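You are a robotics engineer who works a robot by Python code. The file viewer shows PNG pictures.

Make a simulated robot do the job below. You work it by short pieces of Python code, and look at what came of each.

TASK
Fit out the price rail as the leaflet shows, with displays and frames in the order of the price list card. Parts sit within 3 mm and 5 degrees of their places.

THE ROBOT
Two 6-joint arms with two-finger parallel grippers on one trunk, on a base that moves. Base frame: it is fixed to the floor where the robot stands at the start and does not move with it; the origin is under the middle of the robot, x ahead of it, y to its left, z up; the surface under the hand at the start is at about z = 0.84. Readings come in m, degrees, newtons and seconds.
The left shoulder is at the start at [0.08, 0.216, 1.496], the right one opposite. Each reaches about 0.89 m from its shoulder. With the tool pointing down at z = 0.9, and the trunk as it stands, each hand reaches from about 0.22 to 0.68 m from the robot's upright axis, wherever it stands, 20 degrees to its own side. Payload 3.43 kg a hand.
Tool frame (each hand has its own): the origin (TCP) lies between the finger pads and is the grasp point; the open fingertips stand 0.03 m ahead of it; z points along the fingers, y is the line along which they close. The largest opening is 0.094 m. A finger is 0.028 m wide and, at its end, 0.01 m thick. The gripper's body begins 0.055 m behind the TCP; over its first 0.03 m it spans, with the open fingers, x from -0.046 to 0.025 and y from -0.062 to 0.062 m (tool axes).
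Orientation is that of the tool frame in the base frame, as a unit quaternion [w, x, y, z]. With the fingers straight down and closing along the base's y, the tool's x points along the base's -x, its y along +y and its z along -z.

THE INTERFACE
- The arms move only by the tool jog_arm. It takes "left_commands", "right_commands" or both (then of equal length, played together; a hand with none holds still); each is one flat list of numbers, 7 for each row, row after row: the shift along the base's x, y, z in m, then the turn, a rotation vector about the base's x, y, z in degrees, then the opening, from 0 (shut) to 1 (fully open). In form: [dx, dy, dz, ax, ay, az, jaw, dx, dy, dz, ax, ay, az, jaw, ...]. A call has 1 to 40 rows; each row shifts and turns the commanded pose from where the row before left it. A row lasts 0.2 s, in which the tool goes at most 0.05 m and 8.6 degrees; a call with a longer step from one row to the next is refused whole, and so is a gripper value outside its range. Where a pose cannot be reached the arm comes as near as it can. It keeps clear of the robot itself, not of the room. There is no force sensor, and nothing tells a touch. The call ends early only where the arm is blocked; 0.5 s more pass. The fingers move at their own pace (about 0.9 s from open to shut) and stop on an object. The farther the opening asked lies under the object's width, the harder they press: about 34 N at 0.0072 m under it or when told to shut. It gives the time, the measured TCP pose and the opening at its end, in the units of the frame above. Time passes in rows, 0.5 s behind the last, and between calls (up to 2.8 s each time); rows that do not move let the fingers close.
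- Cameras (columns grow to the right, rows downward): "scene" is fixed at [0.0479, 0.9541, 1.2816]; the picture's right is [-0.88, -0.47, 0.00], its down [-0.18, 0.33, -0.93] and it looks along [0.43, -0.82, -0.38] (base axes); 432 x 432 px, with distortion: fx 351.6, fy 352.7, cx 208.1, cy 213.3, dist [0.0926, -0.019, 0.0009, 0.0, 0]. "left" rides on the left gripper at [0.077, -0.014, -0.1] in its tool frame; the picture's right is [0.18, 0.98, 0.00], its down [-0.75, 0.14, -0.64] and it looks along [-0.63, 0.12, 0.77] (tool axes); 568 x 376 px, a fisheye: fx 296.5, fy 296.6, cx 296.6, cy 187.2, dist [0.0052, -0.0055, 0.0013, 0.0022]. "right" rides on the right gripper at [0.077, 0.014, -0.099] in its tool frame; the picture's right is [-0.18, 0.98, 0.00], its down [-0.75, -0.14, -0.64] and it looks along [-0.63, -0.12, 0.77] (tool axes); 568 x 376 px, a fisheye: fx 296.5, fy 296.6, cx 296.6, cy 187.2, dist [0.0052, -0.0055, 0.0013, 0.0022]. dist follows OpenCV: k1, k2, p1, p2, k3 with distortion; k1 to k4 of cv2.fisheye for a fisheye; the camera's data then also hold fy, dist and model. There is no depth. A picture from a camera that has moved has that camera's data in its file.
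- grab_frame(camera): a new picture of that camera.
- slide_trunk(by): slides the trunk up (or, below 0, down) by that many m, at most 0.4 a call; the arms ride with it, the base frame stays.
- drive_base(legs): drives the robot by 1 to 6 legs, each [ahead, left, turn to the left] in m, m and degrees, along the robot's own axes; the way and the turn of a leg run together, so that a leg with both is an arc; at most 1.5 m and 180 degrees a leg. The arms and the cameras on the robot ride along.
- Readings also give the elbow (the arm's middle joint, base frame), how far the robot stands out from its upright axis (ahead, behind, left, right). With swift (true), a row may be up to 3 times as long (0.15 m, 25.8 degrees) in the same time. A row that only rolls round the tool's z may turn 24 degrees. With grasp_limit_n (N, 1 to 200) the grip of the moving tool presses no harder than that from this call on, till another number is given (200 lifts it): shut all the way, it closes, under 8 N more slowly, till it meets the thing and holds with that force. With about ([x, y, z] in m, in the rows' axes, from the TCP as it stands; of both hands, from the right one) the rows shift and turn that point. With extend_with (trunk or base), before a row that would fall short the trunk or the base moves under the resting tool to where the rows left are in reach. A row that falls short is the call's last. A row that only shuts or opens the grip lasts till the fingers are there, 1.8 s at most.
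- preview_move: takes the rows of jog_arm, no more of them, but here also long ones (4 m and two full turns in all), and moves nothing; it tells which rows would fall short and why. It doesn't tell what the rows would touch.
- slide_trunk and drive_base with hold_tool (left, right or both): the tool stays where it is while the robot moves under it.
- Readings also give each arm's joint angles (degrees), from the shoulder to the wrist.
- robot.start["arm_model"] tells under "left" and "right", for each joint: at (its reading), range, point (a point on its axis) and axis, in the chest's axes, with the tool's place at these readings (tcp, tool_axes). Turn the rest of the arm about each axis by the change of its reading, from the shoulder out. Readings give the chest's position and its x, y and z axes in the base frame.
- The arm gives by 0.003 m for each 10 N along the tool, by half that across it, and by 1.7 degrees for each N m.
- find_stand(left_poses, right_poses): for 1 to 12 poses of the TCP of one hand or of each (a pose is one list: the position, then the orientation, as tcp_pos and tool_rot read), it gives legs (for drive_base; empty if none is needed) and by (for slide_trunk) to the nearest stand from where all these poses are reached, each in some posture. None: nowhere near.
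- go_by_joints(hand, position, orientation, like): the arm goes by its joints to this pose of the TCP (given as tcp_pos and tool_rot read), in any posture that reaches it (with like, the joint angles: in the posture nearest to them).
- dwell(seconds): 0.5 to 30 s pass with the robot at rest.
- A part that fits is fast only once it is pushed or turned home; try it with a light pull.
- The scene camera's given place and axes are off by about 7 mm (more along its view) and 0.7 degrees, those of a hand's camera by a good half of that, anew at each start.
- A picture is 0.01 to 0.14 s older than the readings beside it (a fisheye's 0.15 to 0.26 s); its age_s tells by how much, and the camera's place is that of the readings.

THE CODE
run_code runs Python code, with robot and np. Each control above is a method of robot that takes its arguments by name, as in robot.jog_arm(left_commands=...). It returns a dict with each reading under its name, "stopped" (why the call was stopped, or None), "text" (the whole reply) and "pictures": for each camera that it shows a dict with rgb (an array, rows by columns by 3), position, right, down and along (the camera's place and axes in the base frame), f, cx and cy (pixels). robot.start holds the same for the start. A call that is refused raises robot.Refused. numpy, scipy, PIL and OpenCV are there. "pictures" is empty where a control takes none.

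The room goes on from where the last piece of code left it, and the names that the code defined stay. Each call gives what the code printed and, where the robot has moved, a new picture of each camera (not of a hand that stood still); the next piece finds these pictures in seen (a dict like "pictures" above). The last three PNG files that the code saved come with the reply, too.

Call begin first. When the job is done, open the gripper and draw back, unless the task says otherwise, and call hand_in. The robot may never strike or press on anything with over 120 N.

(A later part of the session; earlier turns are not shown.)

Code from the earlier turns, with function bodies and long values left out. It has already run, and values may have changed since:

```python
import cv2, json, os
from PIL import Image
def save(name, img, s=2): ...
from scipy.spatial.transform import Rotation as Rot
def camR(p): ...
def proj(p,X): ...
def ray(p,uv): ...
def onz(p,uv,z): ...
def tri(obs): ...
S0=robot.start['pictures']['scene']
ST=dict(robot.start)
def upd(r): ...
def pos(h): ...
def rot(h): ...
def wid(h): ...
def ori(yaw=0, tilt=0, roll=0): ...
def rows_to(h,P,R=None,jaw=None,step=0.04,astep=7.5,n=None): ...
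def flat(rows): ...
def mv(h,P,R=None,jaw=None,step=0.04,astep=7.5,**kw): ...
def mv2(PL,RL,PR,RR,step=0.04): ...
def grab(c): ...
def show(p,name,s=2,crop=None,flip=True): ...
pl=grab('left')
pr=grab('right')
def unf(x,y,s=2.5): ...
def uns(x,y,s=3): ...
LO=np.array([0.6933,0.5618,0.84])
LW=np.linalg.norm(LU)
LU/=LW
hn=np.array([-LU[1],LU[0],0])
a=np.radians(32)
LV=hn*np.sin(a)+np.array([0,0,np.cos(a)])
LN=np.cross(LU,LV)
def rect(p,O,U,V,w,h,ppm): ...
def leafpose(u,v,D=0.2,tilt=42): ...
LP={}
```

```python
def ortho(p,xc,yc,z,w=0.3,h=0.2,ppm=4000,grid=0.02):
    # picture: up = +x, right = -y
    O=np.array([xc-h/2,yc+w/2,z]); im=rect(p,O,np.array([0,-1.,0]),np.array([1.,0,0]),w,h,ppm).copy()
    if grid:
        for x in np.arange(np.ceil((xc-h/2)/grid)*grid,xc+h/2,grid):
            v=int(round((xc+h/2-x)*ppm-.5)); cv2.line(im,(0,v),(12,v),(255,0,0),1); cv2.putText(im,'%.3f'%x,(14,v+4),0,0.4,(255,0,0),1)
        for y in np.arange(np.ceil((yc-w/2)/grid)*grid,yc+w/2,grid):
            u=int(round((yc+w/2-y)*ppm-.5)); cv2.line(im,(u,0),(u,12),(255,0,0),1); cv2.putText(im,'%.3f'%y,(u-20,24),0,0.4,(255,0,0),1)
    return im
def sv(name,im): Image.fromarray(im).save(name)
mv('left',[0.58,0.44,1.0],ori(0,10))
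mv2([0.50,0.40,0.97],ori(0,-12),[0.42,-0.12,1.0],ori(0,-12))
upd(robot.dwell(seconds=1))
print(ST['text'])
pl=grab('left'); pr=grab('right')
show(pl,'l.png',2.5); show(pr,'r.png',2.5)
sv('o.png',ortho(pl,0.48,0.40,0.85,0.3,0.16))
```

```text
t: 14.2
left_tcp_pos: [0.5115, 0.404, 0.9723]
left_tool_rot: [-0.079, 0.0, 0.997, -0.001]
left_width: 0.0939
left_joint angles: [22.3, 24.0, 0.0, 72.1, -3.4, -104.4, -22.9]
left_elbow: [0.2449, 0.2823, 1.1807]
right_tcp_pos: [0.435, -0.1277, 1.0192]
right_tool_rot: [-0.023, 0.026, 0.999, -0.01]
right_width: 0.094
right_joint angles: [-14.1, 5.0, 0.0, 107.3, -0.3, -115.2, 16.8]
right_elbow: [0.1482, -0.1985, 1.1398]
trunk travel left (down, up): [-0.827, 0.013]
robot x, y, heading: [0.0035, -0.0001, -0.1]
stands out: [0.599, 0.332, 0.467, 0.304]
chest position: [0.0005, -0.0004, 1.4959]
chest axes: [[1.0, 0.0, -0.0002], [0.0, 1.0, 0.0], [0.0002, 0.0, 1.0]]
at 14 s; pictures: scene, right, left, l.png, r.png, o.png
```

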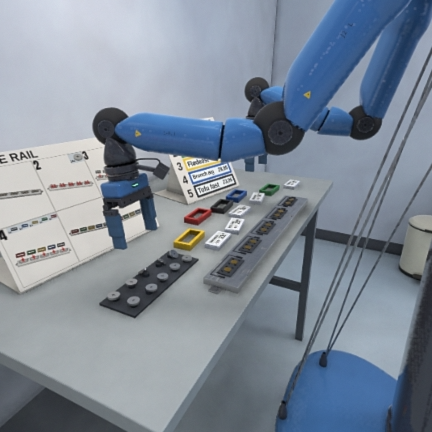

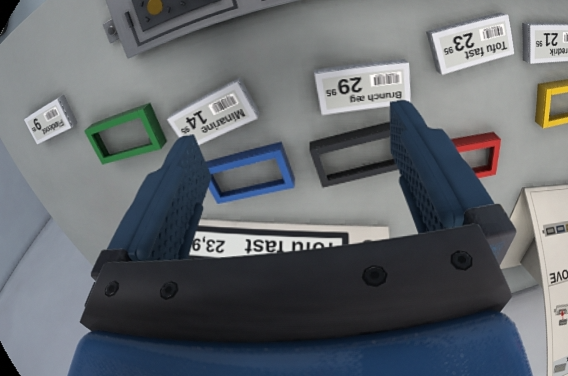

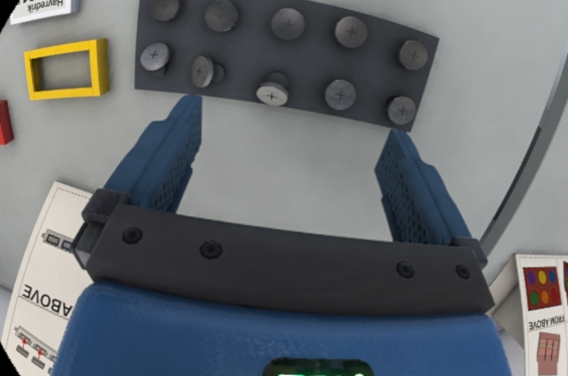

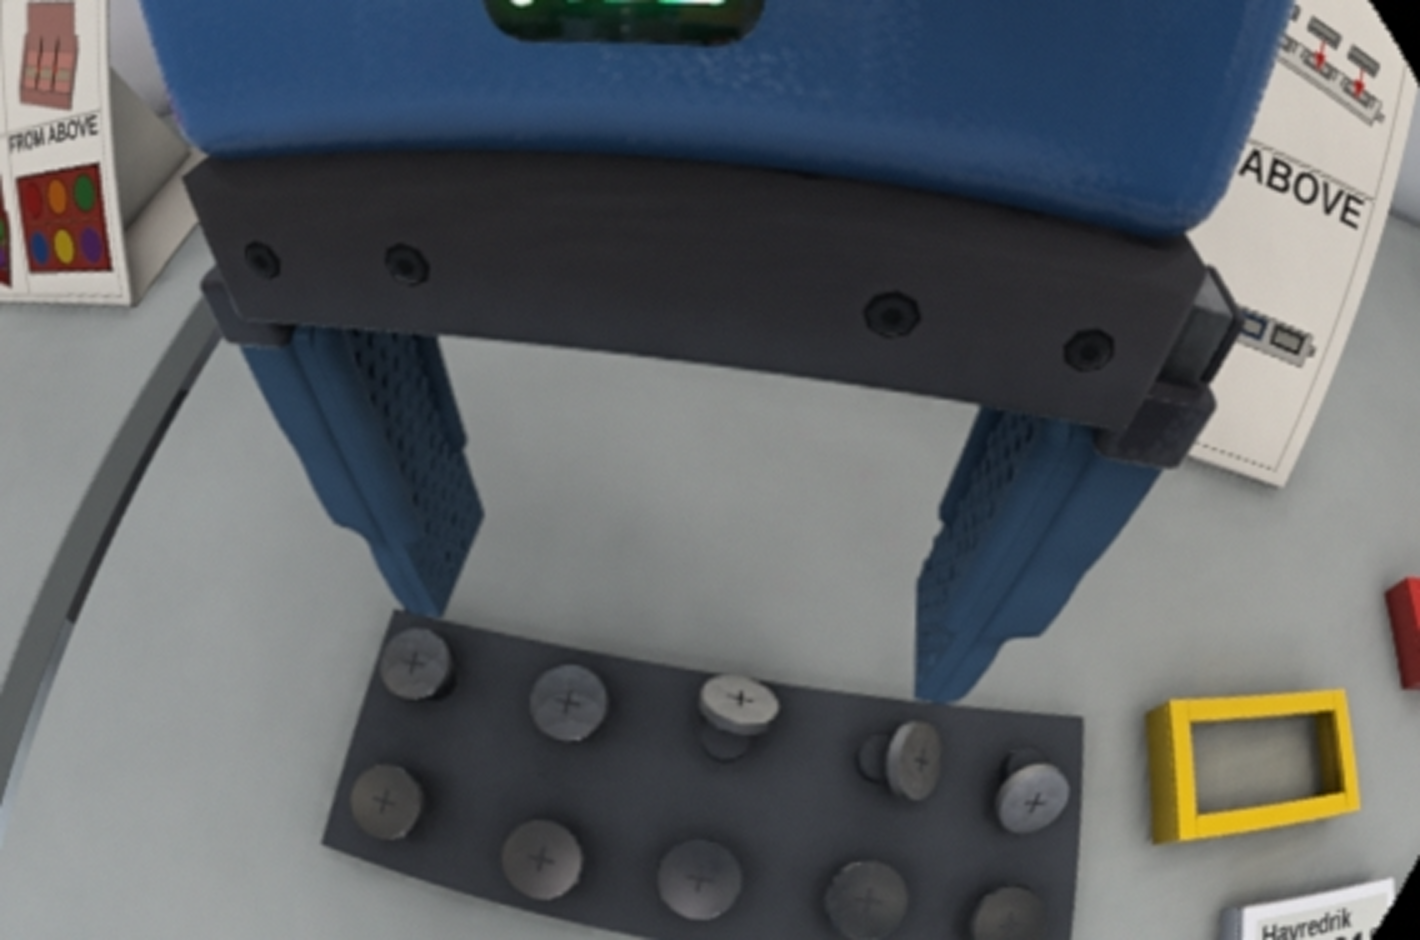

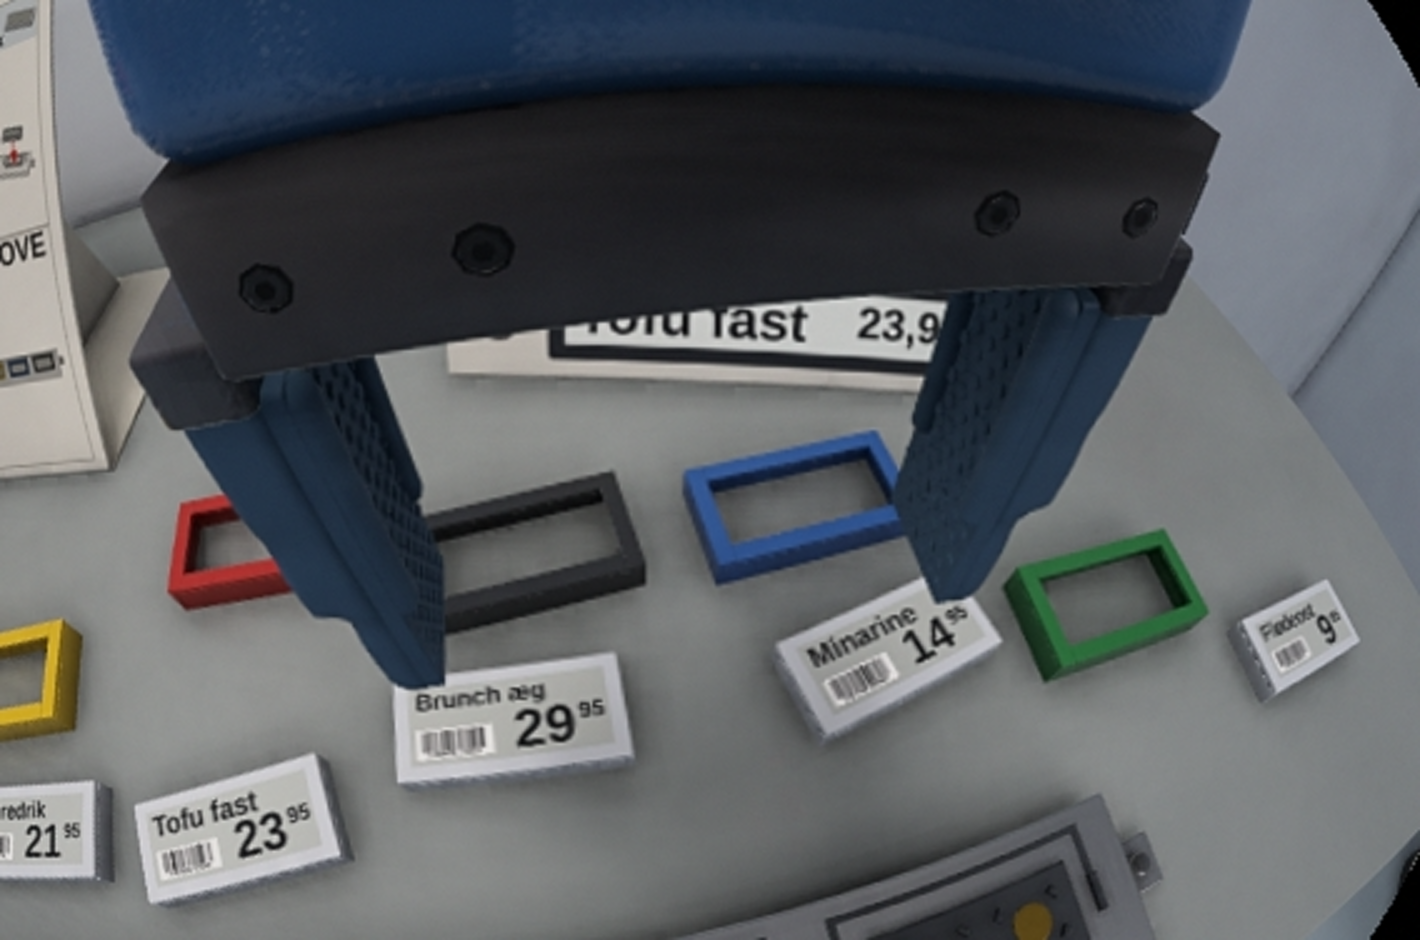

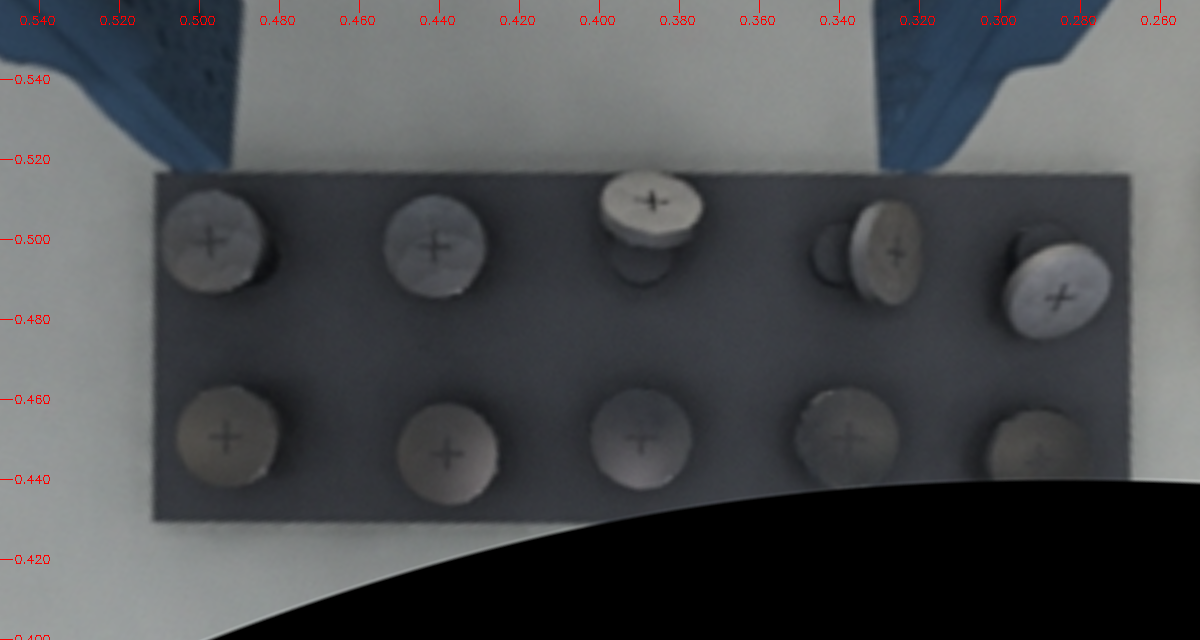

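```python
r=mv2([0.37,0.25,0.94],ori(0,0),[0.37,-0.17,0.94],ori(0,0))
upd(robot.dwell(seconds=0.6))
print(ST['text'])
pl=grab('left'); pr=grab('right')
show(pl,'l.png',2.5)
sv('o.png',ortho(pl,0.34,0.23,0.855,0.3,0.14))
sv('o2.png',ortho(pr,0.34,-0.17,0.855,0.3,0.14))
```

```text
t: 16.5
left_tcp_pos: [0.372, 0.2513, 0.9411]
left_tool_rot: [-0.002, 0.0, 1.0, 0.001]
left_width: 0.0939
left_joint angles: [6.9, -9.8, 0.0, 108.9, -0.1, -99.3, -6.9]
left_elbow: [0.0536, 0.2134, 1.1325]
right_tcp_pos: [0.3697, -0.1727, 0.9389]
right_tool_rot: [-0.002, -0.003, 1.0, 0.002]
right_width: 0.094
right_joint angles: [-8.4, -9.8, 0.0, 108.5, 0.2, -98.8, 8.3]
right_elbow: [0.0554, -0.2162, 1.1364]
trunk travel left (down, up): [-0.827, 0.013]
robot x, y, heading: [0.0034, -0.0001, -0.1]
stands out: [0.418, 0.332, 0.313, 0.304]
chest position: [-0.0001, 0.0006, 1.4958]
chest axes: [[1.0, 0.0, -0.0002], [0.0, 1.0, -0.0001], [0.0002, 0.0001, 1.0]]
at 17 s; pictures: scene, right, left, l.png, o.png, o2.png
```

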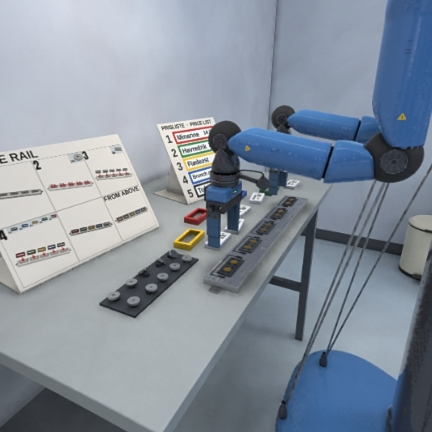

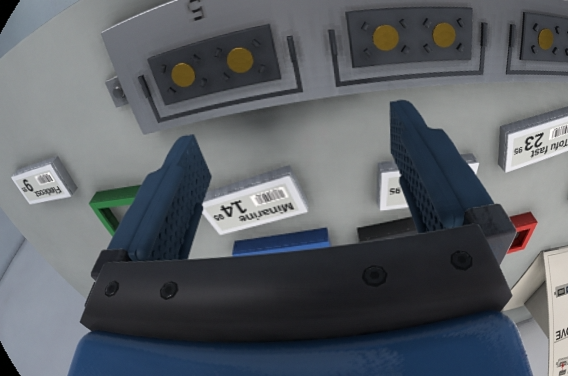

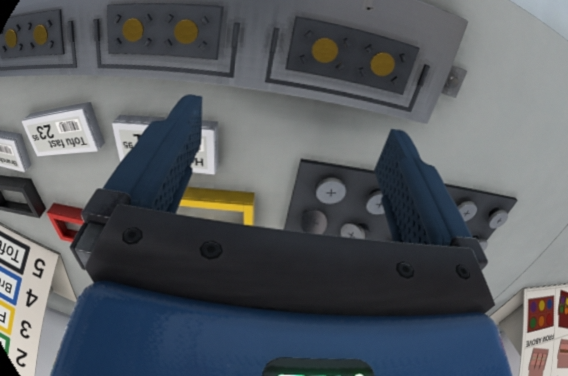

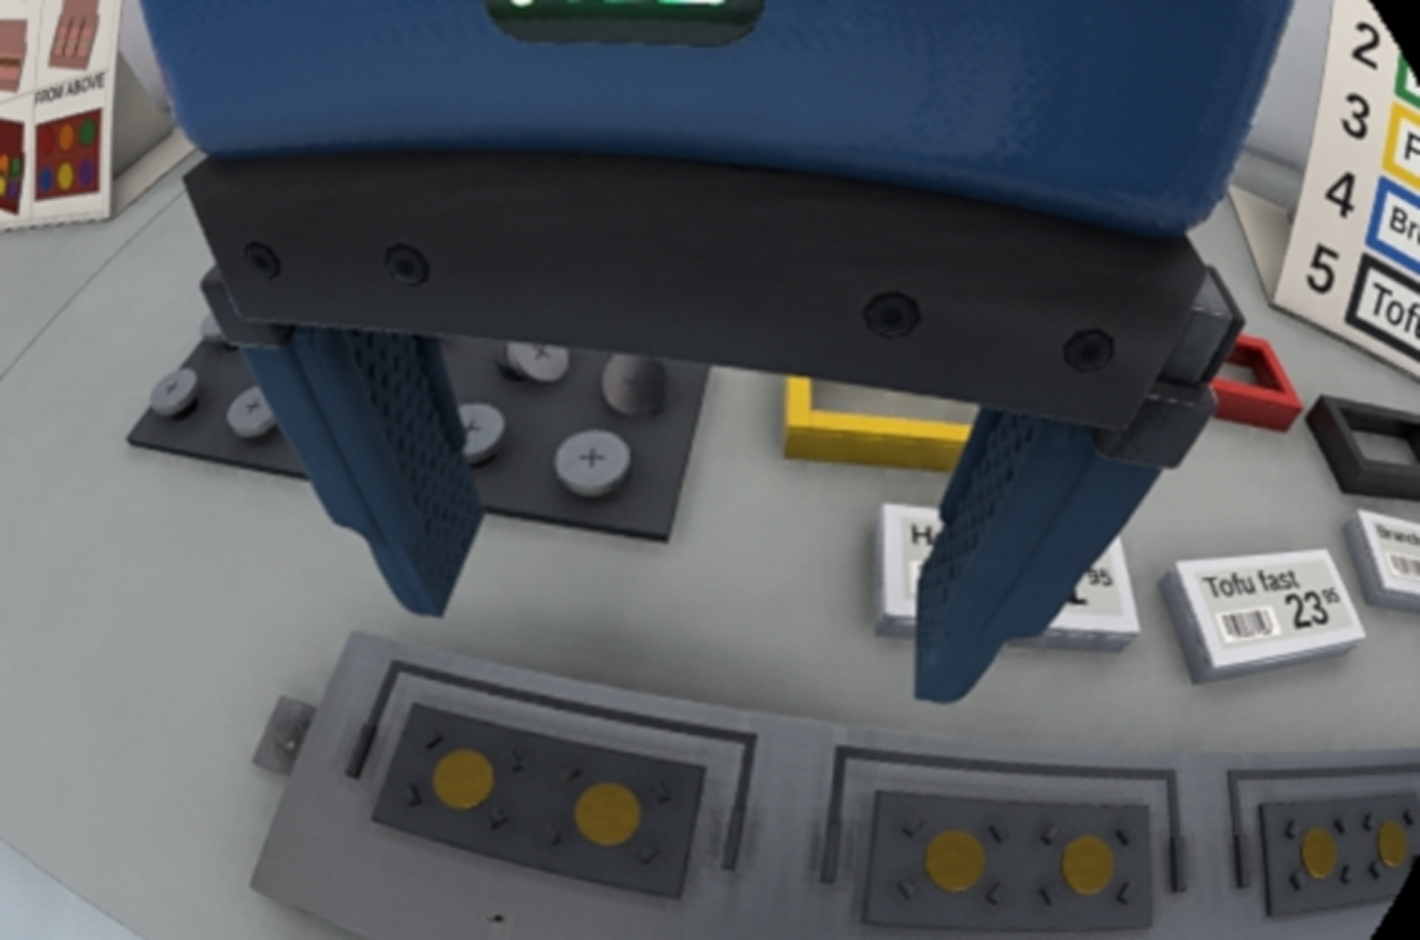

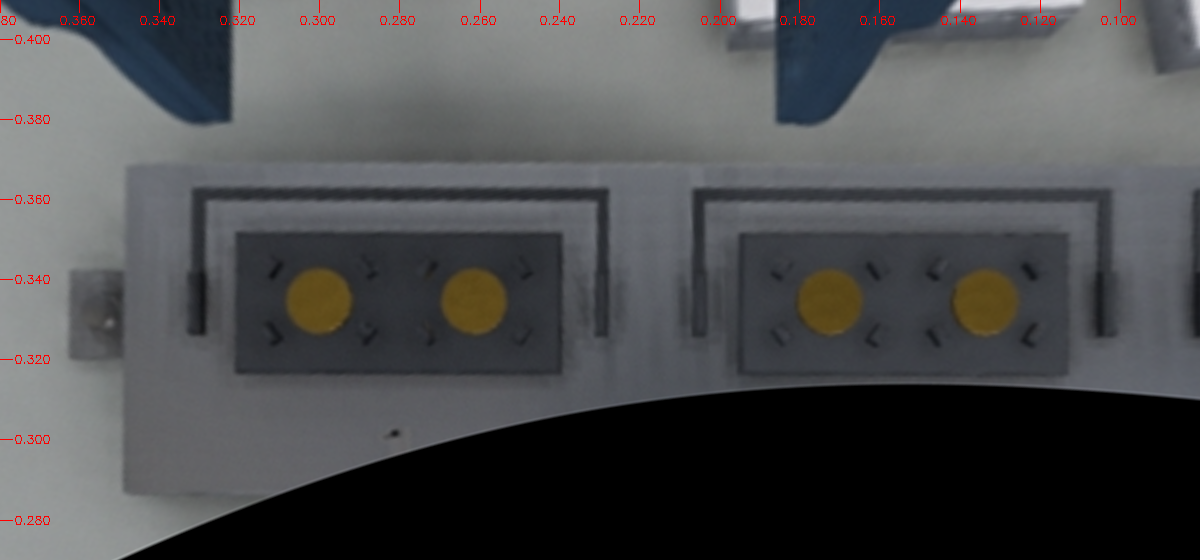

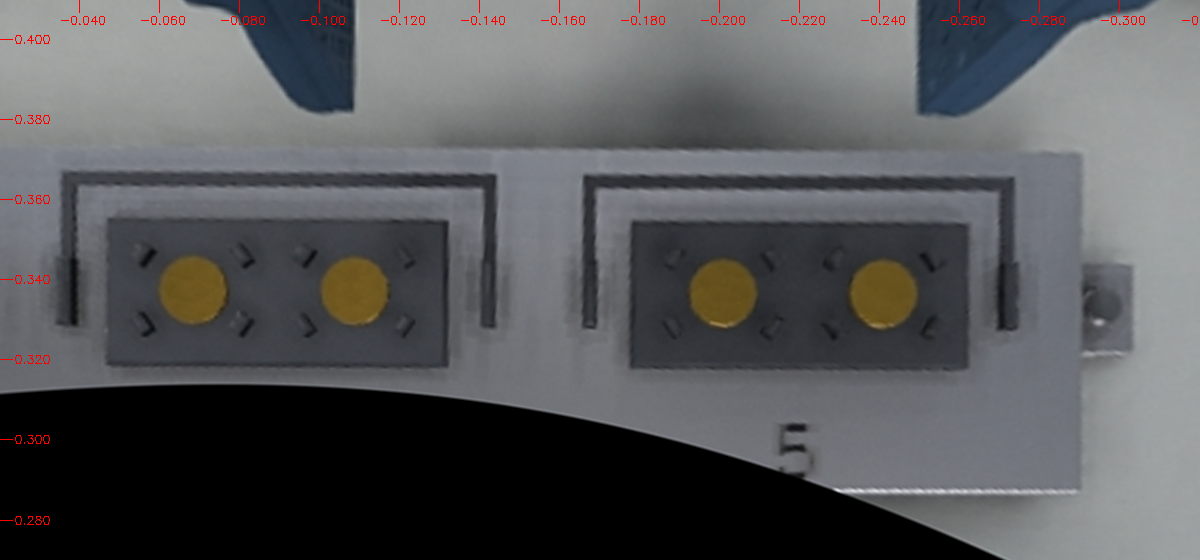

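```python
CAL={'left':[],'right':[]}
def snap(h):
    r=robot.grab_frame(camera=h); p=r['pictures'][h]
    p['tcp']=pos(h); p['R']=rot(h); p['h']=h
    return p
def rest(t=0.5): return upd(robot.dwell(seconds=t))
def lookpose(C,R,D=0.17,dirx=-0.33):
    d=R.apply([dirx,0,0.94]); d/=np.linalg.norm(d)
    return np.asarray(C)-d*D-R.apply([0.077,0,-0.1])
def lowest(P,R):
    pts=np.array([[x,y,0.03] for x in(-.014,.014) for y in (-.057,.057)]+[[0.1,0,-0.1]])
    return (P+R.apply(pts))[:,2].min()
views=[(0,0,0,0.17),(0,25,0,0.19),(45,10,0,0.18),(90,0,0,0.18),(45,-10,15,0.2),(0,-12,0,0.19),(0,5,22,0.2),(0,5,-22,0.2),(-45,5,0,0.18),(-90,0,0,0.18),(-45,0,-10,0.22),(0,0,0,0.22)]
for y,t,ro,D in views:
    R=ori(y,t,ro); P=lookpose([0.335,0.22,0.855],R,D)
    while lowest(P,R)<0.885: D+=0.01; P=lookpose([0.335,0.22,0.855],R,D)
    r=mv('left',P,R); e0=pos('left')-P; rest()
    p=snap('left'); CAL['left'].append(p)
    print((y,t,ro),P,e0*1000,(pos('left')-P)*1000,(rot('left')*R.inv()).as_rotvec(degrees=True),rot('left').inv().apply(p['position']-pos('left')))
    if 'short' in r['text']: print(r['text'][:300])
ims=[p['rgb'] for p in CAL['left']]
sv('m.png',np.vstack([np.hstack(ims[i:i+3]) for i in range(0,12,3)]))
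```

```text
(0, 0, 0) [0.3557 0.22   0.9154] [ 0.5116  0.     -0.1026] [0.7116 0.2    0.0974] [0.1146 0.2292 0.    ] [ 0.0776 -0.0155 -0.1003]
(0, 25, 0) [0.3142 0.22   0.9328] [-2.9435  1.4     0.2103] [-2.4435  1.4    -0.2897] [ 0.     -0.4307  0.    ] [ 0.0775 -0.0149 -0.0992]
(45, 10, 0) [0.3385 0.2235 0.9268] [ 1.4752 -0.8248  0.1056] [ 0.9752 -0.8248  0.4056] [-0.1657  0.0026 -0.0622] [ 0.0782 -0.0144 -0.0997]
(90, 0, 0) [0.335  0.2374 0.9248] [-1.6    -0.276  -0.3381] [-1.6    -0.376  -0.4381] [ 0.      0.1621 -0.3242] [ 0.0778 -0.0157 -0.1   ]
(45, -10, 15) [0.3692 0.2218 0.9375] [ 0.1572 -0.773  -0.7176] [ 0.4572 -0.773  -0.9176] [ 0.3019 -0.0887  0.1532] [ 0.0778 -0.0135 -0.1002]
(0, -12, 0) [0.3652 0.22   0.9296] [ 0.4619 -1.5    -0.5172] [ 0.5619 -1.6    -0.5172] [-0.204   0.288   0.2519] [ 0.0772 -0.0133 -0.1003]
(0, 5, 22) [0.3385 0.1868 0.9379] [-2.3417  0.931   2.4264] [-1.9417  1.131   2.2264] [ 0.0388 -0.2362 -0.0824] [ 0.0753 -0.0148 -0.1002]
(0, 5, -22) [0.3385 0.2532 0.9379] [-0.8417  2.469   0.1264] [-1.0417  2.269   0.2264] [-0.1415  0.3046 -0.144 ] [ 0.0753 -0.0152 -0.0989]
(-45, 5, 0) [0.3429 0.2121 0.9261] [ 0.7641 -1.6641 -1.8868] [ 0.8641 -1.7641 -2.1868] [ 0.0019 -0.2115 -0.0655] [ 0.0773 -0.0141 -0.1003]
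(-90, 0, 0) [0.335  0.2026 0.9248] [1.9    0.976  1.1619] [1.8    1.076  1.1619] [ 0.081   0.081  -0.1621] [ 0.0766 -0.015  -0.1   ]
(-45, 0, -10) [0.3511 0.2303 0.9609] [-1.1272 -0.2918  0.3545] [-1.1272 -0.4918  0.1545] [-0.094  -0.3731  0.037 ] [ 0.0773 -0.0154 -0.1   ]
(0, 0, 0) [0.3391 0.22   0.9626] [-0.8262 -1.     -2.0799] [-0.6262 -1.     -2.1799] [-0.1146  0.573   0.2292] [ 0.0778 -0.0167 -0.0999]
at 41 s; pictures: scene, left, m.png
```

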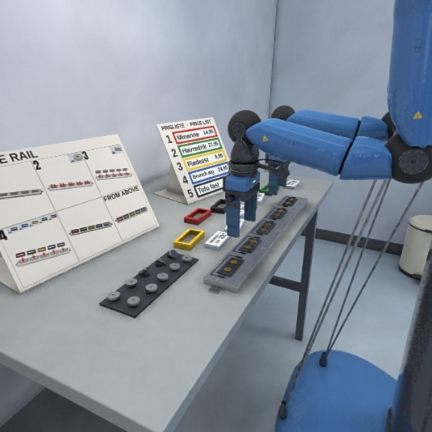

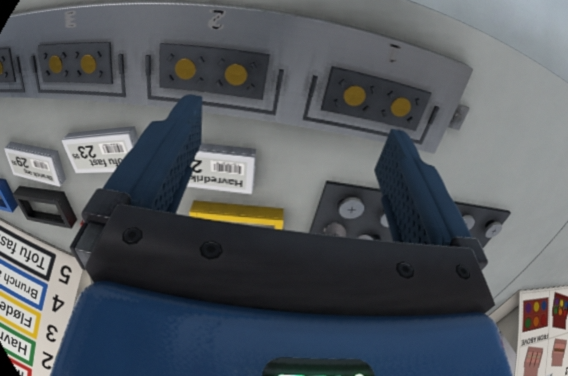

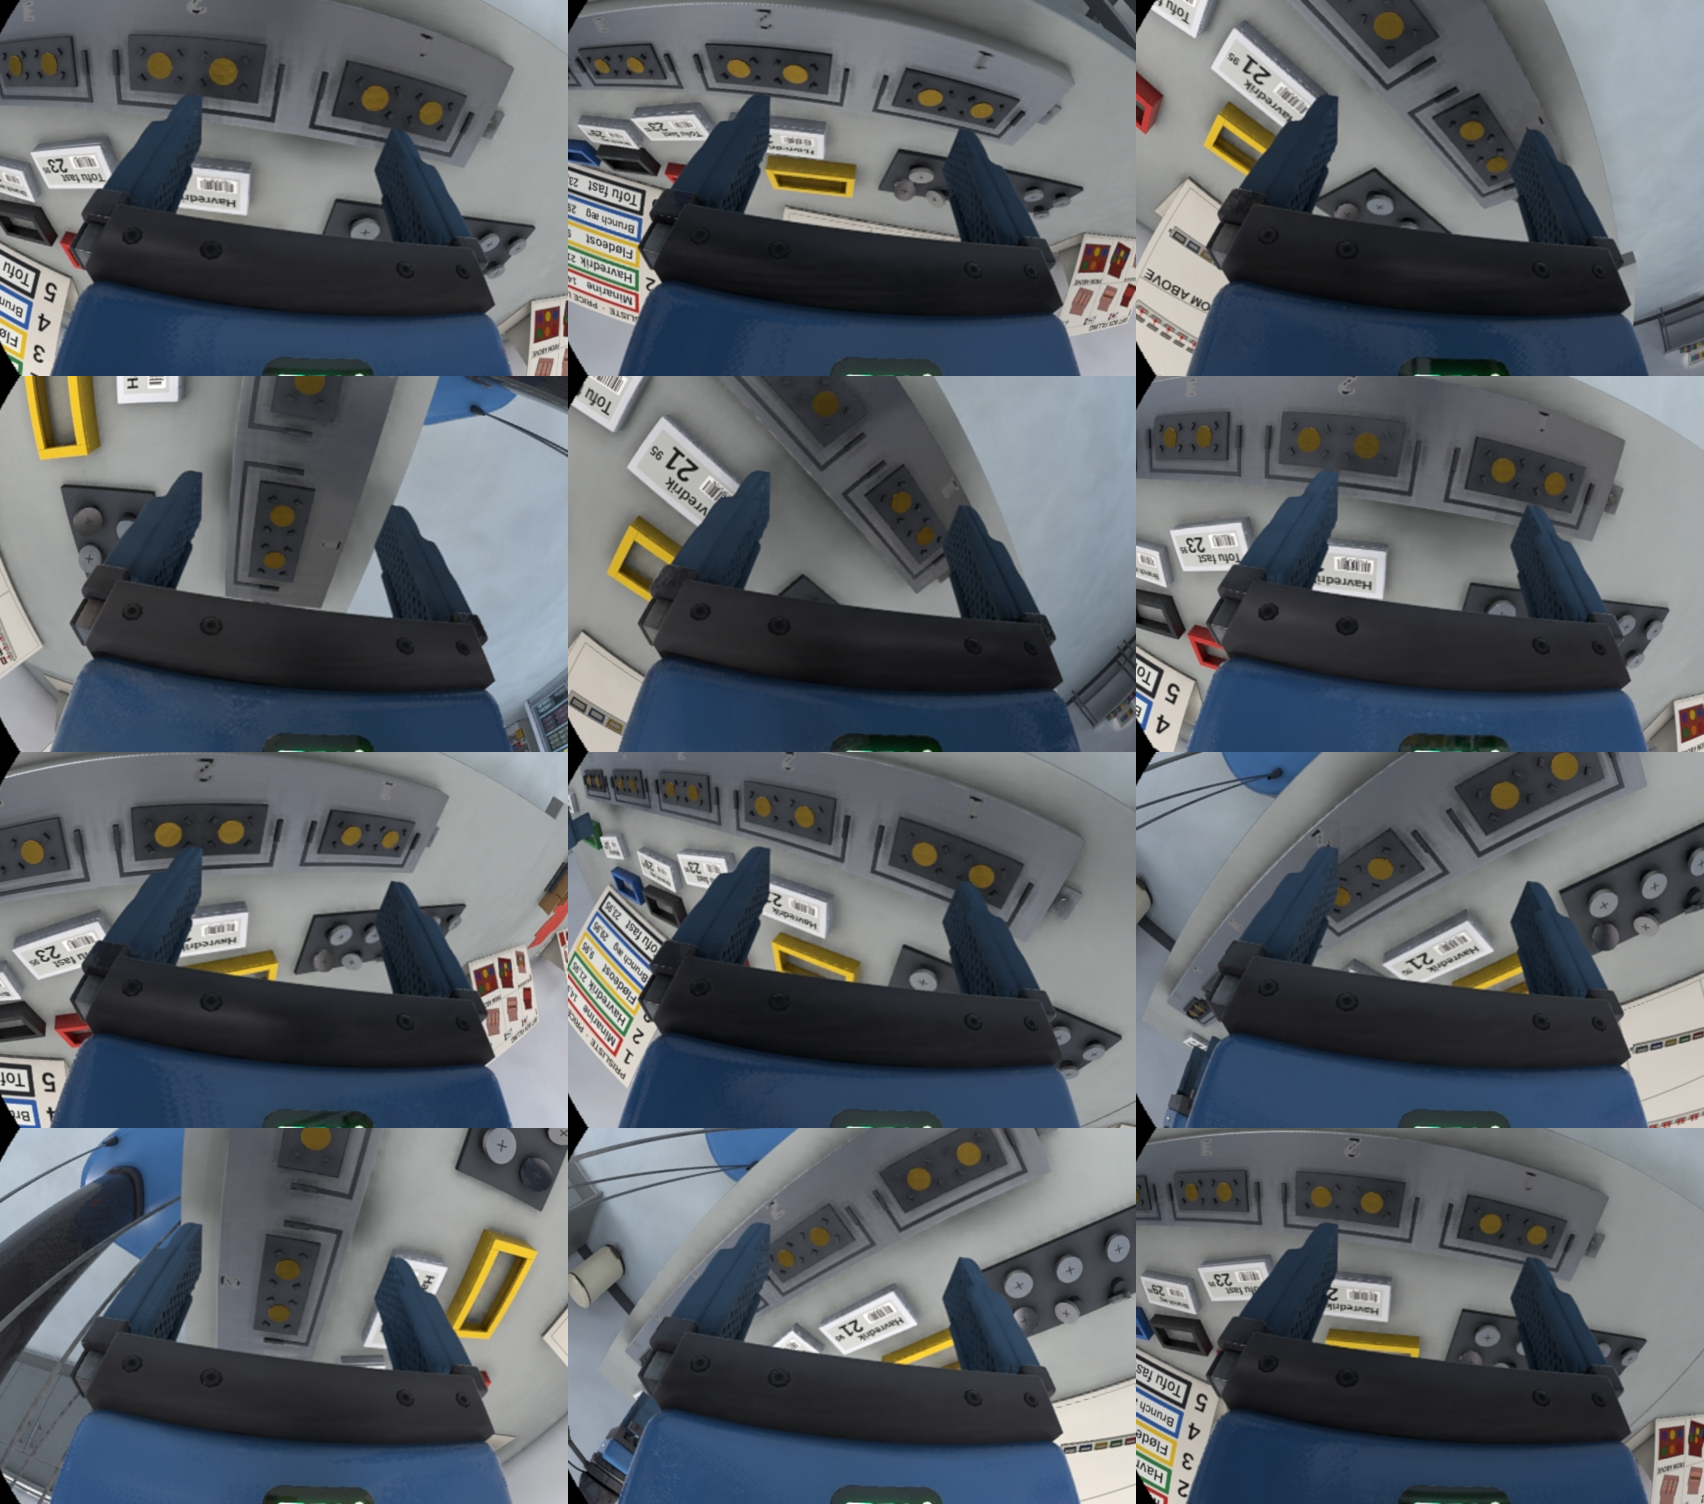

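```python
from scipy.optimize import least_squares
from scipy import ndimage as ndi
mv('left',[0.42,0.36,0.97],ori(0,0))
for y,t,ro,D in views:
    R=ori(y,t,ro); C=[0.335,-0.15,0.855]; P=lookpose(C,R,D)
    while lowest(P,R)<0.885: D+=0.01; P=lookpose(C,R,D)
    r=mv('right',P,R); rest()
    p=snap('right'); CAL['right'].append(p)
    if 'short' in r['text']: print(r['text'][:300])
G0=np.array([[0.335,y,0.855] for c in [0.281,0.153,0.03,-0.09,-0.22] for y in (c+0.02,c-0.02)])
def golds(p):
    im=p['rgb'].astype(float); r,g,b=im[...,0],im[...,1],im[...,2]
    s=(r-b)
    m=(s>35)&(r>g)&(g>b+15)
    lab,n=ndi.label(m); out=[]
    for i in range(1,n+1):
        mm=lab==i; A=mm.sum()
        if A<100 or A>1200: continue
        if mm[0].any() or mm[:,0].any() or mm[:,-1].any(): continue
        lev=np.median(s[mm]); d=ndi.binary_dilation(mm,iterations=2)
        bg=np.median(s[ndi.binary_dilation(mm,iterations=4)&~d])
        w=np.clip((s-bg)/(lev-bg),0,1)*d; w[ndi.binary_erosion(mm,iterations=2)]=1
        vv,uu=np.nonzero(w>0.15); ww=w[vv,uu]
        X=onz(p,np.c_[uu,vv],0.855)
        # area weights
        ja=np.abs(np.cross(onz(p,np.c_[uu+1,vv],0.855)-X,onz(p,np.c_[uu,vv+1],0.855)-X)[:,2])
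        W=ww*ja; c=(X*W[:,None]).sum(0)/W.sum()
        cov=np.cov((X[:,:2]-c[:2]).T,aweights=W); ev=np.sqrt(np.linalg.eigvalsh(cov))*4
        if ev[1]/ev[0]>1.12 or not 0.014<ev[0]<0.019: continue
        k=np.argmin(np.linalg.norm(G0-c,axis=1))
        if np.linalg.norm(G0[k]-c)<0.016: out.append((k,proj(p,c)[0]))
    return out
OBS=[(h,i,k,uv) for h in CAL for i,p in enumerate(CAL[h]) for k,uv in golds(p)]
print(len(OBS),np.bincount([o[2] for o in OBS]))
def corr(p,x):
    q=dict(p); R=camR(p); q['position']=p['position']+R@x[:3]
    R2=R@Rot.from_rotvec(x[3:6]).as_matrix(); q['right'],q['down'],q['along']=R2.T
    return q
def res(x):
    G=x[12:].reshape(-1,3); out=[]
    cc={(h,i):corr(p,x[:6] if h=='left' else x[6:12]) for h in CAL for i,p in enumerate(CAL[h])}
    for h,i,k,uv in OBS: out+=list(proj(cc[h,i],G[k])[0]-uv)
    return np.r_[out,(G-G0).ravel()*0.1]
sol=least_squares(res,np.r_[np.zeros(12),G0.ravel()],loss='soft_l1',f_scale=0.5)
print('rms',np.sqrt(np.mean(sol.fun[:-30]**2)))
print(sol.x[:12].reshape(2,6)*np.array([1000]*3+[57.3]*3)); print(sol.x[12:].reshape(-1,3))
```

```text
99 [10 11 11  8  8  9  9 11 11 11]
rms 0.9820422310914838
[[ 0.2742  0.9298  0.0876 -1.001   0.5855 -0.5243]
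 [ 2.5229 -3.7172  6.6541 -1.1594 -0.2952 -0.1787]]
[[ 0.3361  0.3019  0.8588]
 [ 0.3365  0.2635  0.8584]
 [ 0.337   0.1756  0.8591]
 [ 0.3374  0.1375  0.8594]
 [ 0.3381  0.0502  0.8592]
 [ 0.3382  0.0124  0.8595]
 [ 0.338  -0.0741  0.8599]
 [ 0.3375 -0.1118  0.8598]
 [ 0.3372 -0.198   0.8604]
 [ 0.3368 -0.2355  0.8609]]
at 68 s; pictures: scene, right, left
```

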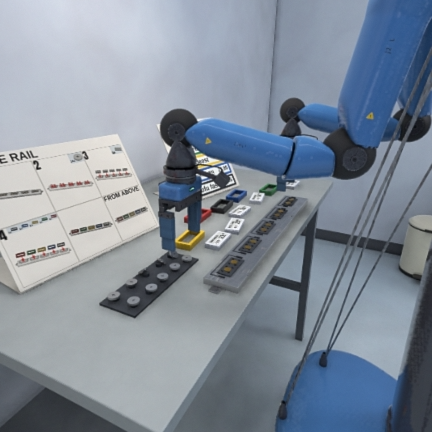

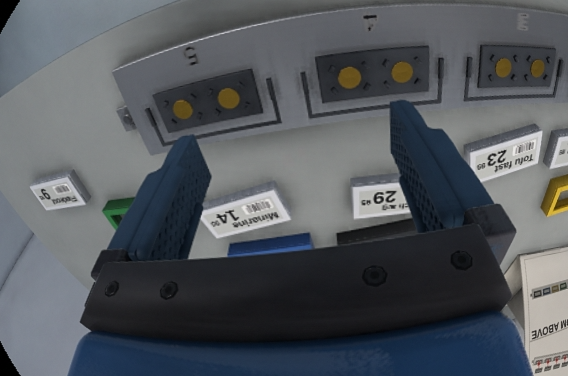

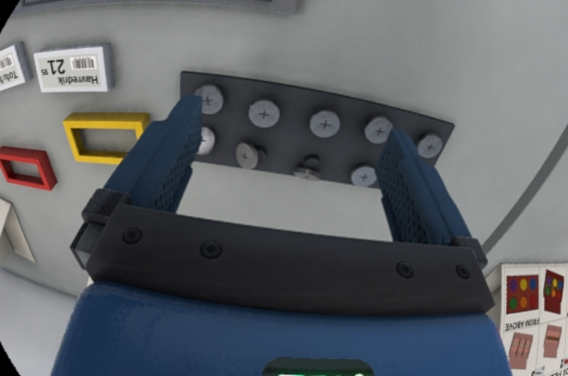

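```python
MOUNT={}
for h in CAL:
    T=np.array([p['R'].inv().apply(p['position']-p['tcp']) for p in CAL[h]])
    Rs=Rot.concatenate([p['R'].inv()*Rot.from_matrix(camR(p)) for p in CAL[h]]); Rm=Rs.mean()
    print(h,T.mean(0),T.std(0)*1000,(Rm.inv()*Rs).as_rotvec(degrees=True).std(0)); MOUNT[h]=(T.mean(0),Rm)
def viatcp(p,w):
    t,Rm=MOUNT[p['h']]; q=dict(p)
    q['position']=(1-w)*p['position']+w*(p['tcp']+p['R'].apply(t))
    Ra=Rot.from_matrix(camR(p)); Rb=p['R']*Rm
    R2=(Ra*Rot.from_rotvec(w*(Ra.inv()*Rb).as_rotvec())).as_matrix(); q['right'],q['down'],q['along']=R2.T
    return q
for w in (0,0.5,1):
    CW={h:[viatcp(p,w) for p in CAL[h]] for h in CAL}
    def res(x):
        G=x[12:].reshape(-1,3); out=[]
        cc={(h,i):corr(p,x[:6] if h=='left' else x[6:12]) for h in CAL for i,p in enumerate(CW[h])}
        for h,i,k,uv in OBS: out+=list(proj(cc[h,i],G[k])[0]-uv)
        return np.r_[out,(G-G0).ravel()*0.1]
    sol=least_squares(res,np.r_[np.zeros(12),G0.ravel()])
    print(w,'rms',np.sqrt(np.mean(sol.fun[:-30]**2)))
    print(sol.x[:12].reshape(2,6)*np.array([1000]*3+[57.3]*3))
    if w==0:
        rr=sol.fun[:-30].reshape(-1,2)
        for h in CAL:
            for i in range(12): print(h,i,[(o[2],np.round(r_,1).tolist()) for o,r_ in zip(OBS,rr) if o[0]==h and o[1]==i])
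```

```text
left [ 0.0771 -0.0149 -0.0999] [0.9074 0.9053 0.4421] [0.0746 0.0689 0.0636]
right [ 0.0766  0.0144 -0.0996] [0.9699 0.7772 0.9021] [0.1055 0.0709 0.0729]
0 rms 0.9636752648516641
[[-0.9599  1.5665 -0.233  -0.8645  0.8957 -0.3531]
 [ 2.2224 -2.824   6.4696 -0.9336 -0.1709 -0.1439]]
left 0 [(np.int64(4), [0.6, -0.1]), (np.int64(3), [0.7, -0.3]), (np.int64(5), [0.4, -0.3]), (np.int64(2), [0.7, -0.8]), (np.int64(1), [0.1, -0.9]), (np.int64(0), [-0.2, -0.9])]
left 1 [(np.int64(4), [-0.1, 0.7]), (np.int64(5), [0.0, 0.5]), (np.int64(3), [-0.5, 0.7]), (np.int64(2), [-0.7, 0.7]), (np.int64(1), [-0.6, 0.6]), (np.int64(0), [-0.6, 1.0])]
left 2 [(np.int64(2), [0.5, 1.1]), (np.int64(1), [0.1, 0.5]), (np.int64(0), [-0.0, 0.5])]
left 3 [(np.int64(1), [0.9, 1.0]), (np.int64(0), [0.9, 0.8])]
left 4 [(np.int64(2), [-1.4, 0.2]), (np.int64(1), [-1.4, -0.2]), (np.int64(0), [-1.1, -0.4])]
left 5 [(np.int64(4), [-1.5, -0.2]), (np.int64(5), [-1.5, -0.5]), (np.int64(3), [-1.7, -0.1]), (np.int64(2), [-1.5, -0.5]), (np.int64(1), [-1.3, -0.2]), (np.int64(0), [-1.2, -0.3])]
left 6 [(np.int64(2), [-0.2, -1.2]), (np.int64(3), [-0.2, -0.8]), (np.int64(1), [-0.1, -1.4]), (np.int64(0), [0.0, -1.3]), (np.int64(4), [0.6, -0.5])]
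left 7 [(np.int64(4), [-1.4, -1.0]), (np.int64(3), [-1.0, -1.0]), (np.int64(2), [-0.7, -1.3]), (np.int64(1), [0.3, -1.2]), (np.int64(0), [0.2, -0.8])]
left 8 [(np.int64(1), [0.2, 1.0]), (np.int64(2), [0.0, 0.5])]
left 9 [(np.int64(2), [0.0, -0.2]), (np.int64(3), [0.3, -0.7])]
left 10 [(np.int64(0), [1.0, 0.9]), (np.int64(1), [0.8, 0.6]), (np.int64(2), [0.4, 0.4]), (np.int64(3), [0.6, 0.3])]
left 11 [(np.int64(4), [1.4, 0.6]), (np.int64(5), [1.1, 0.2]), (np.int64(3), [1.8, 1.0]), (np.int64(2), [1.9, 0.9]), (np.int64(1), [1.9, 1.2]), (np.int64(0), [1.5, 1.3])]
right 0 [(np.int64(6), [-1.0, 1.8]), (np.int64(5), [-0.7, 1.0]), (np.int64(7), [-1.1, 1.7]), (np.int64(8), [-0.6, 1.9]), (np.int64(9), [-0.4, 1.7])]
right 1 [(np.int64(5), [0.1, -0.5]), (np.int64(6), [0.9, -0.3]), (np.int64(4), [-0.3, -0.8]), (np.int64(7), [1.0, -0.5]), (np.int64(8), [1.8, -0.2]), (np.int64(9), [1.8, 0.1])]
right 2 [(np.int64(9), [-0.0, -1.2]), (np.int64(8), [1.0, -1.1]), (np.int64(7), [2.2, -1.0]), (np.int64(6), [2.1, -0.9])]
right 3 [(np.int64(7), [-1.3, 0.9]), (np.int64(6), [-1.2, 0.5])]
right 4 [(np.int64(9), [-0.7, 1.1]), (np.int64(8), [-0.4, 1.3]), (np.int64(7), [-0.1, 1.3]), (np.int64(6), [-0.3, 1.1])]
right 5 [(np.int64(6), [0.1, -0.7]), (np.int64(5), [0.3, -0.6]), (np.int64(7), [-0.2, -1.1]), (np.int64(8), [-0.4, -1.5]), (np.int64(9), [-0.6, -1.8])]
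right 6 [(np.int64(5), [-0.1, -1.3]), (np.int64(6), [-0.5, -0.7]), (np.int64(7), [-0.8, -0.7]), (np.int64(8), [-0.7, -0.1]), (np.int64(9), [-0.1, 0.1])]
right 7 [(np.int64(7), [-1.5, -2.2]), (np.int64(6), [-1.3, -1.7]), (np.int64(8), [-1.6, -2.3]), (np.int64(9), [-1.7, -2.2])]
right 8 [(np.int64(7), [0.5, 0.5]), (np.int64(8), [0.1, 0.3]), (np.int64(9), [-0.0, 0.0])]
right 9 [(np.int64(8), [0.6, 0.3]), (np.int64(9), [0.2, -0.3])]
right 10 [(np.int64(7), [0.2, 0.4]), (np.int64(8), [-0.2, 0.5]), (np.int64(9), [-0.3, 0.2])]
right 11 [(np.int64(5), [0.2, 1.1]), (np.int64(4), [-0.2, 0.8]), (np.int64(6), [0.8, 1.5]), (np.int64(7), [0.9, 1.3]), (np.int64(8), [1.6, 1.1]), (np.int64(9), [1.8, 1.0])]
0.5 rms 0.6193140193809065
[[ 0.3274  1.2574  0.2508 -0.871   0.6243 -0.4973]
 [ 2.1593 -1.4687  7.0793 -0.4342 -0.1304 -0.1258]]
1 rms 0.8150289096135864
[[ 1.4053  0.9575  0.4006 -0.9022  0.4208 -0.6448]
 [ 2.5349  0.1351  6.7205  0.0376 -0.2203 -0.1286]]
at 68 s; pictures: none, as the robot has not moved
```

```python
CW={h:[viatcp(p,0.5) for p in CAL[h]] for h in CAL}
keys=[(h,i) for h in CAL for i in range(12)]
def railpts(g):
    x0,y0,z0,a,pitch,pair=g
    s=np.array([-(b-2)*pitch+e*pair/2 for b in range(5) for e in (1,-1)])
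    return np.c_[x0-np.sin(a)*s,y0+np.cos(a)*s,np.full(10,z0)]
def res(x):
    G=railpts(x[12:18]); D=x[18:].reshape(-1,6); out=[]
    cc={}
    for j,(h,i) in enumerate(keys): cc[h,i]=corr(corr(CW[h][i],x[:6] if h=='left' else x[6:12]),D[j])
    for h,i,k,uv in OBS: out+=list((proj(cc[h,i],G[k])[0]-uv)/0.15)
    return np.r_[out,(D[:,:3]/0.00045).ravel(),(D[:,3:]/np.radians(0.06)).ravel(),x[[0,1,2,6,7,8]]/0.004,x[[3,4,5,9,10,11]]/np.radians(0.5)]
sol=least_squares(res,np.r_[np.zeros(12),[0.337,0.031,0.859,0,0.125,0.038],np.zeros(24*6)],x_scale=1e-3)
n=len(OBS)*2
print('rms px',np.sqrt(np.mean(sol.fun[:n]**2))*0.15,'pose',np.sqrt(np.mean(sol.fun[n:n+72]**2)))
sd=np.sqrt(np.diag(np.linalg.inv(sol.jac.T@sol.jac)))
print(sol.x[:12].reshape(2,6)*np.array([1000]*3+[57.3]*3)); print(sd[:12].reshape(2,6)*np.array([1000]*3+[57.3]*3))
print(sol.x[12:18],sd[12:18]*1000)
XC={'left':sol.x[:6].copy(),'right':sol.x[6:12].copy()}; RG=sol.x[12:18].copy(); G0=railpts(RG); print(G0)
def toolcam(h):
    t,Rm=MOUNT[h]; p=dict(CAL[h][0]); p['position']=t.copy(); p['right'],p['down'],p['along']=Rm.as_matrix().T
    return corr(p,XC[h])
ims=[]
for h in CAL:
    tc=toolcam(h); print(h,tc['position'])
    im=cv2.resize(CAL[h][1]['rgb'][80:220,140:460],None,fx=4,fy=4,interpolation=cv2.INTER_CUBIC)
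    for x in (-.014,.014):
        for y in (-.057,-.047,.047,.057):
            u,v=(proj(tc,[x,y,0.03])[0]-[140,80]+.5)*4-.5
            cv2.circle(im,(int(round(u)),int(round(v))),3,(255,0,0),-1)
    ims.append(im)
sv('m.png',np.vstack(ims))
```

```text
rms px 0.051496900050917775 pose 0.7724044664021179
[[ 1.3379  2.6322  2.0491 -0.4318  0.2105 -0.2088]
 [ 2.3395 -0.8395  6.7791 -0.2049 -0.0788 -0.367 ]]
[[0.2457 0.4365 0.371  0.0866 0.0463 0.0419]
 [0.2497 0.4175 0.3698 0.0813 0.0485 0.0414]]
[0.337  0.0325 0.8595 0.0011 0.1249 0.038 ] [0.1517 0.1533 0.4203 0.7471 0.1026 0.0389]
[[ 0.3367  0.3012  0.8595]
 [ 0.3368  0.2632  0.8595]
 [ 0.3368  0.1763  0.8595]
 [ 0.3369  0.1383  0.8595]
 [ 0.337   0.0514  0.8595]
 [ 0.337   0.0135  0.8595]
 [ 0.3371 -0.0734  0.8595]
 [ 0.3372 -0.1114  0.8595]
 [ 0.3372 -0.1983  0.8595]
 [ 0.3373 -0.2362  0.8595]]
left [ 0.0741 -0.0129 -0.1   ]
right [ 0.0726  0.016  -0.0939]
at 68 s; pictures: m.png
```

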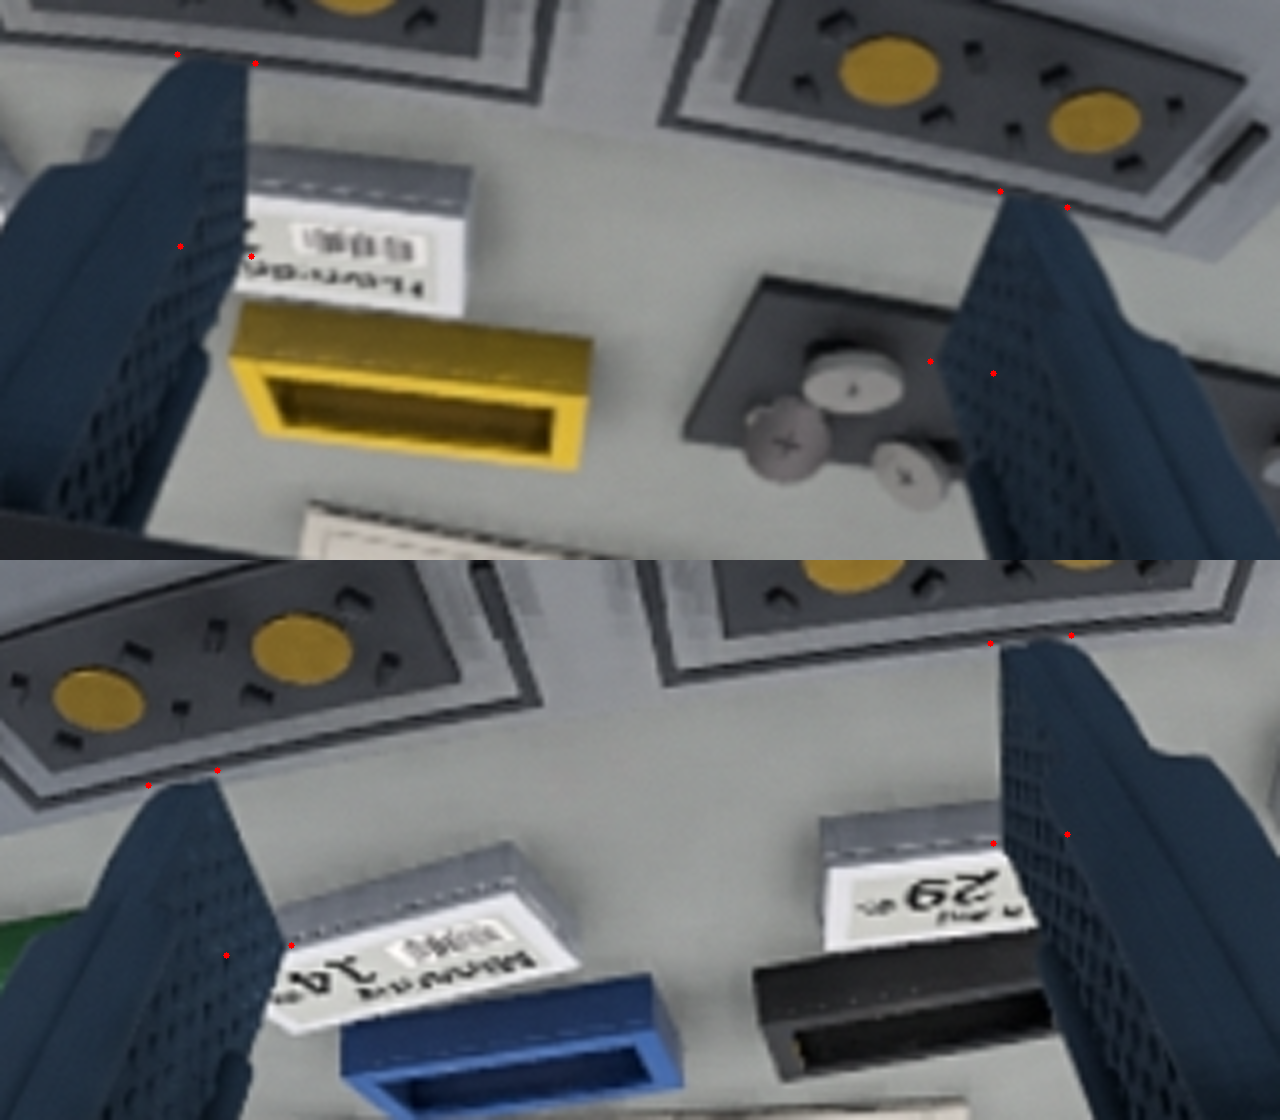

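```python
def fix(p): return corr(viatcp(p,0.5),XC[p['h']])
def railfix(p,verbose=False):
    o=golds(p)
    if len(o)<1: return p
    def f(x):
        q=corr(p,x)
        return np.r_[np.concatenate([(proj(q,G0[k])[0]-uv)/0.12 for k,uv in o]),x[:3]/0.00045,x[3:]/np.radians(0.06)]
    s=least_squares(f,np.zeros(6),x_scale=1e-3)
    q=corr(p,s.x); q['shift']=q['position']-p['position']
    if verbose: print('railfix',len(o),q['shift']*1000)
    return q
def cam(h): return fix(snap(h))
def virt(p,C,size=0.06,N=600):
    # virtual upright view centred on C
    C=np.asarray(C,float); d=C-p['position']; d/=np.linalg.norm(d)
    fw=np.array([0,0,1.]) if d[2]>-0.95 else -p['down']*-1
    U=np.cross(d,fw); U/=np.linalg.norm(U); V=np.cross(U,d)
    O=C-U*size/2-V*size/2
    im=rect(p,O,U,V,size+1e-9,size+1e-9,N/size).copy()
    def to(X):
        X=np.atleast_2d(X); r=X-p['position']; t=((C-p['position'])@d)/(r@d); Q=p['position']+r*t[:,None]-O
        return np.c_[Q@U*N/size-.5,N-Q@V*N/size-.5]
    def back(u,v): return proj(p,O+U*(u+.5)*size/N+V*(N-v-.5)*size/N)[0]
    return im,to,back
def draw(im,uv,col=(255,0,0),closed=True):
    cv2.polylines(im,[np.round(uv*16).astype(np.int32)],closed,col,1,cv2.LINE_AA,4)
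def enh(im,lo=1,hi=99.5):
    a,b=np.percentile(im,[lo,hi]); return np.clip((im.astype(float)-a)/(b-a)*255,0,255).astype(np.uint8)
mv('right',[0.40,-0.25,0.98],ori(0,0))
R=ori(-70,42); P=lookpose([0.337,0.263,0.86],R,0.125,dirx=-0.12); print(P,lowest(P,R))
mv('left',P+[0,0,0.05],R); mv('left',P,R); rest(); print(ST['text'])
pa=railfix(cam('left'),True); show(pa,'l.png',2.5)
```

```text
[0.3471 0.2354 0.9188] 0.8871000352229639
t: 73.9
left_tcp_pos: [0.3491, 0.2348, 0.9189]
left_tool_rot: [0.293, 0.536, 0.764, -0.206]
left_width: 0.0939
left_joint angles: [33.8, -13.3, 0.0, 98.5, 40.8, -95.7, -103.6]
left_elbow: [0.0393, 0.1885, 1.1318]
right_tcp_pos: [0.4019, -0.2502, 0.9821]
right_tool_rot: [-0.001, 0.0, 1.0, 0.003]
right_width: 0.094
right_joint angles: [6.4, -4.4, 0.0, 111.0, 0.2, -106.9, -6.3]
right_elbow: [0.0897, -0.2168, 1.1333]
trunk travel left (down, up): [-0.827, 0.013]
robot x, y, heading: [0.0035, -0.0001, -0.1]
stands out: [0.448, 0.332, 0.429, 0.313]
chest position: [0.0003, 0.0008, 1.496]
chest axes: [[1.0, 0.0, -0.0002], [0.0, 1.0, -0.0001], [0.0002, 0.0001, 1.0]]
railfix 1 [-1.0321 -0.1722 -0.1793]
at 74 s; pictures: scene, right, left, l.png
```

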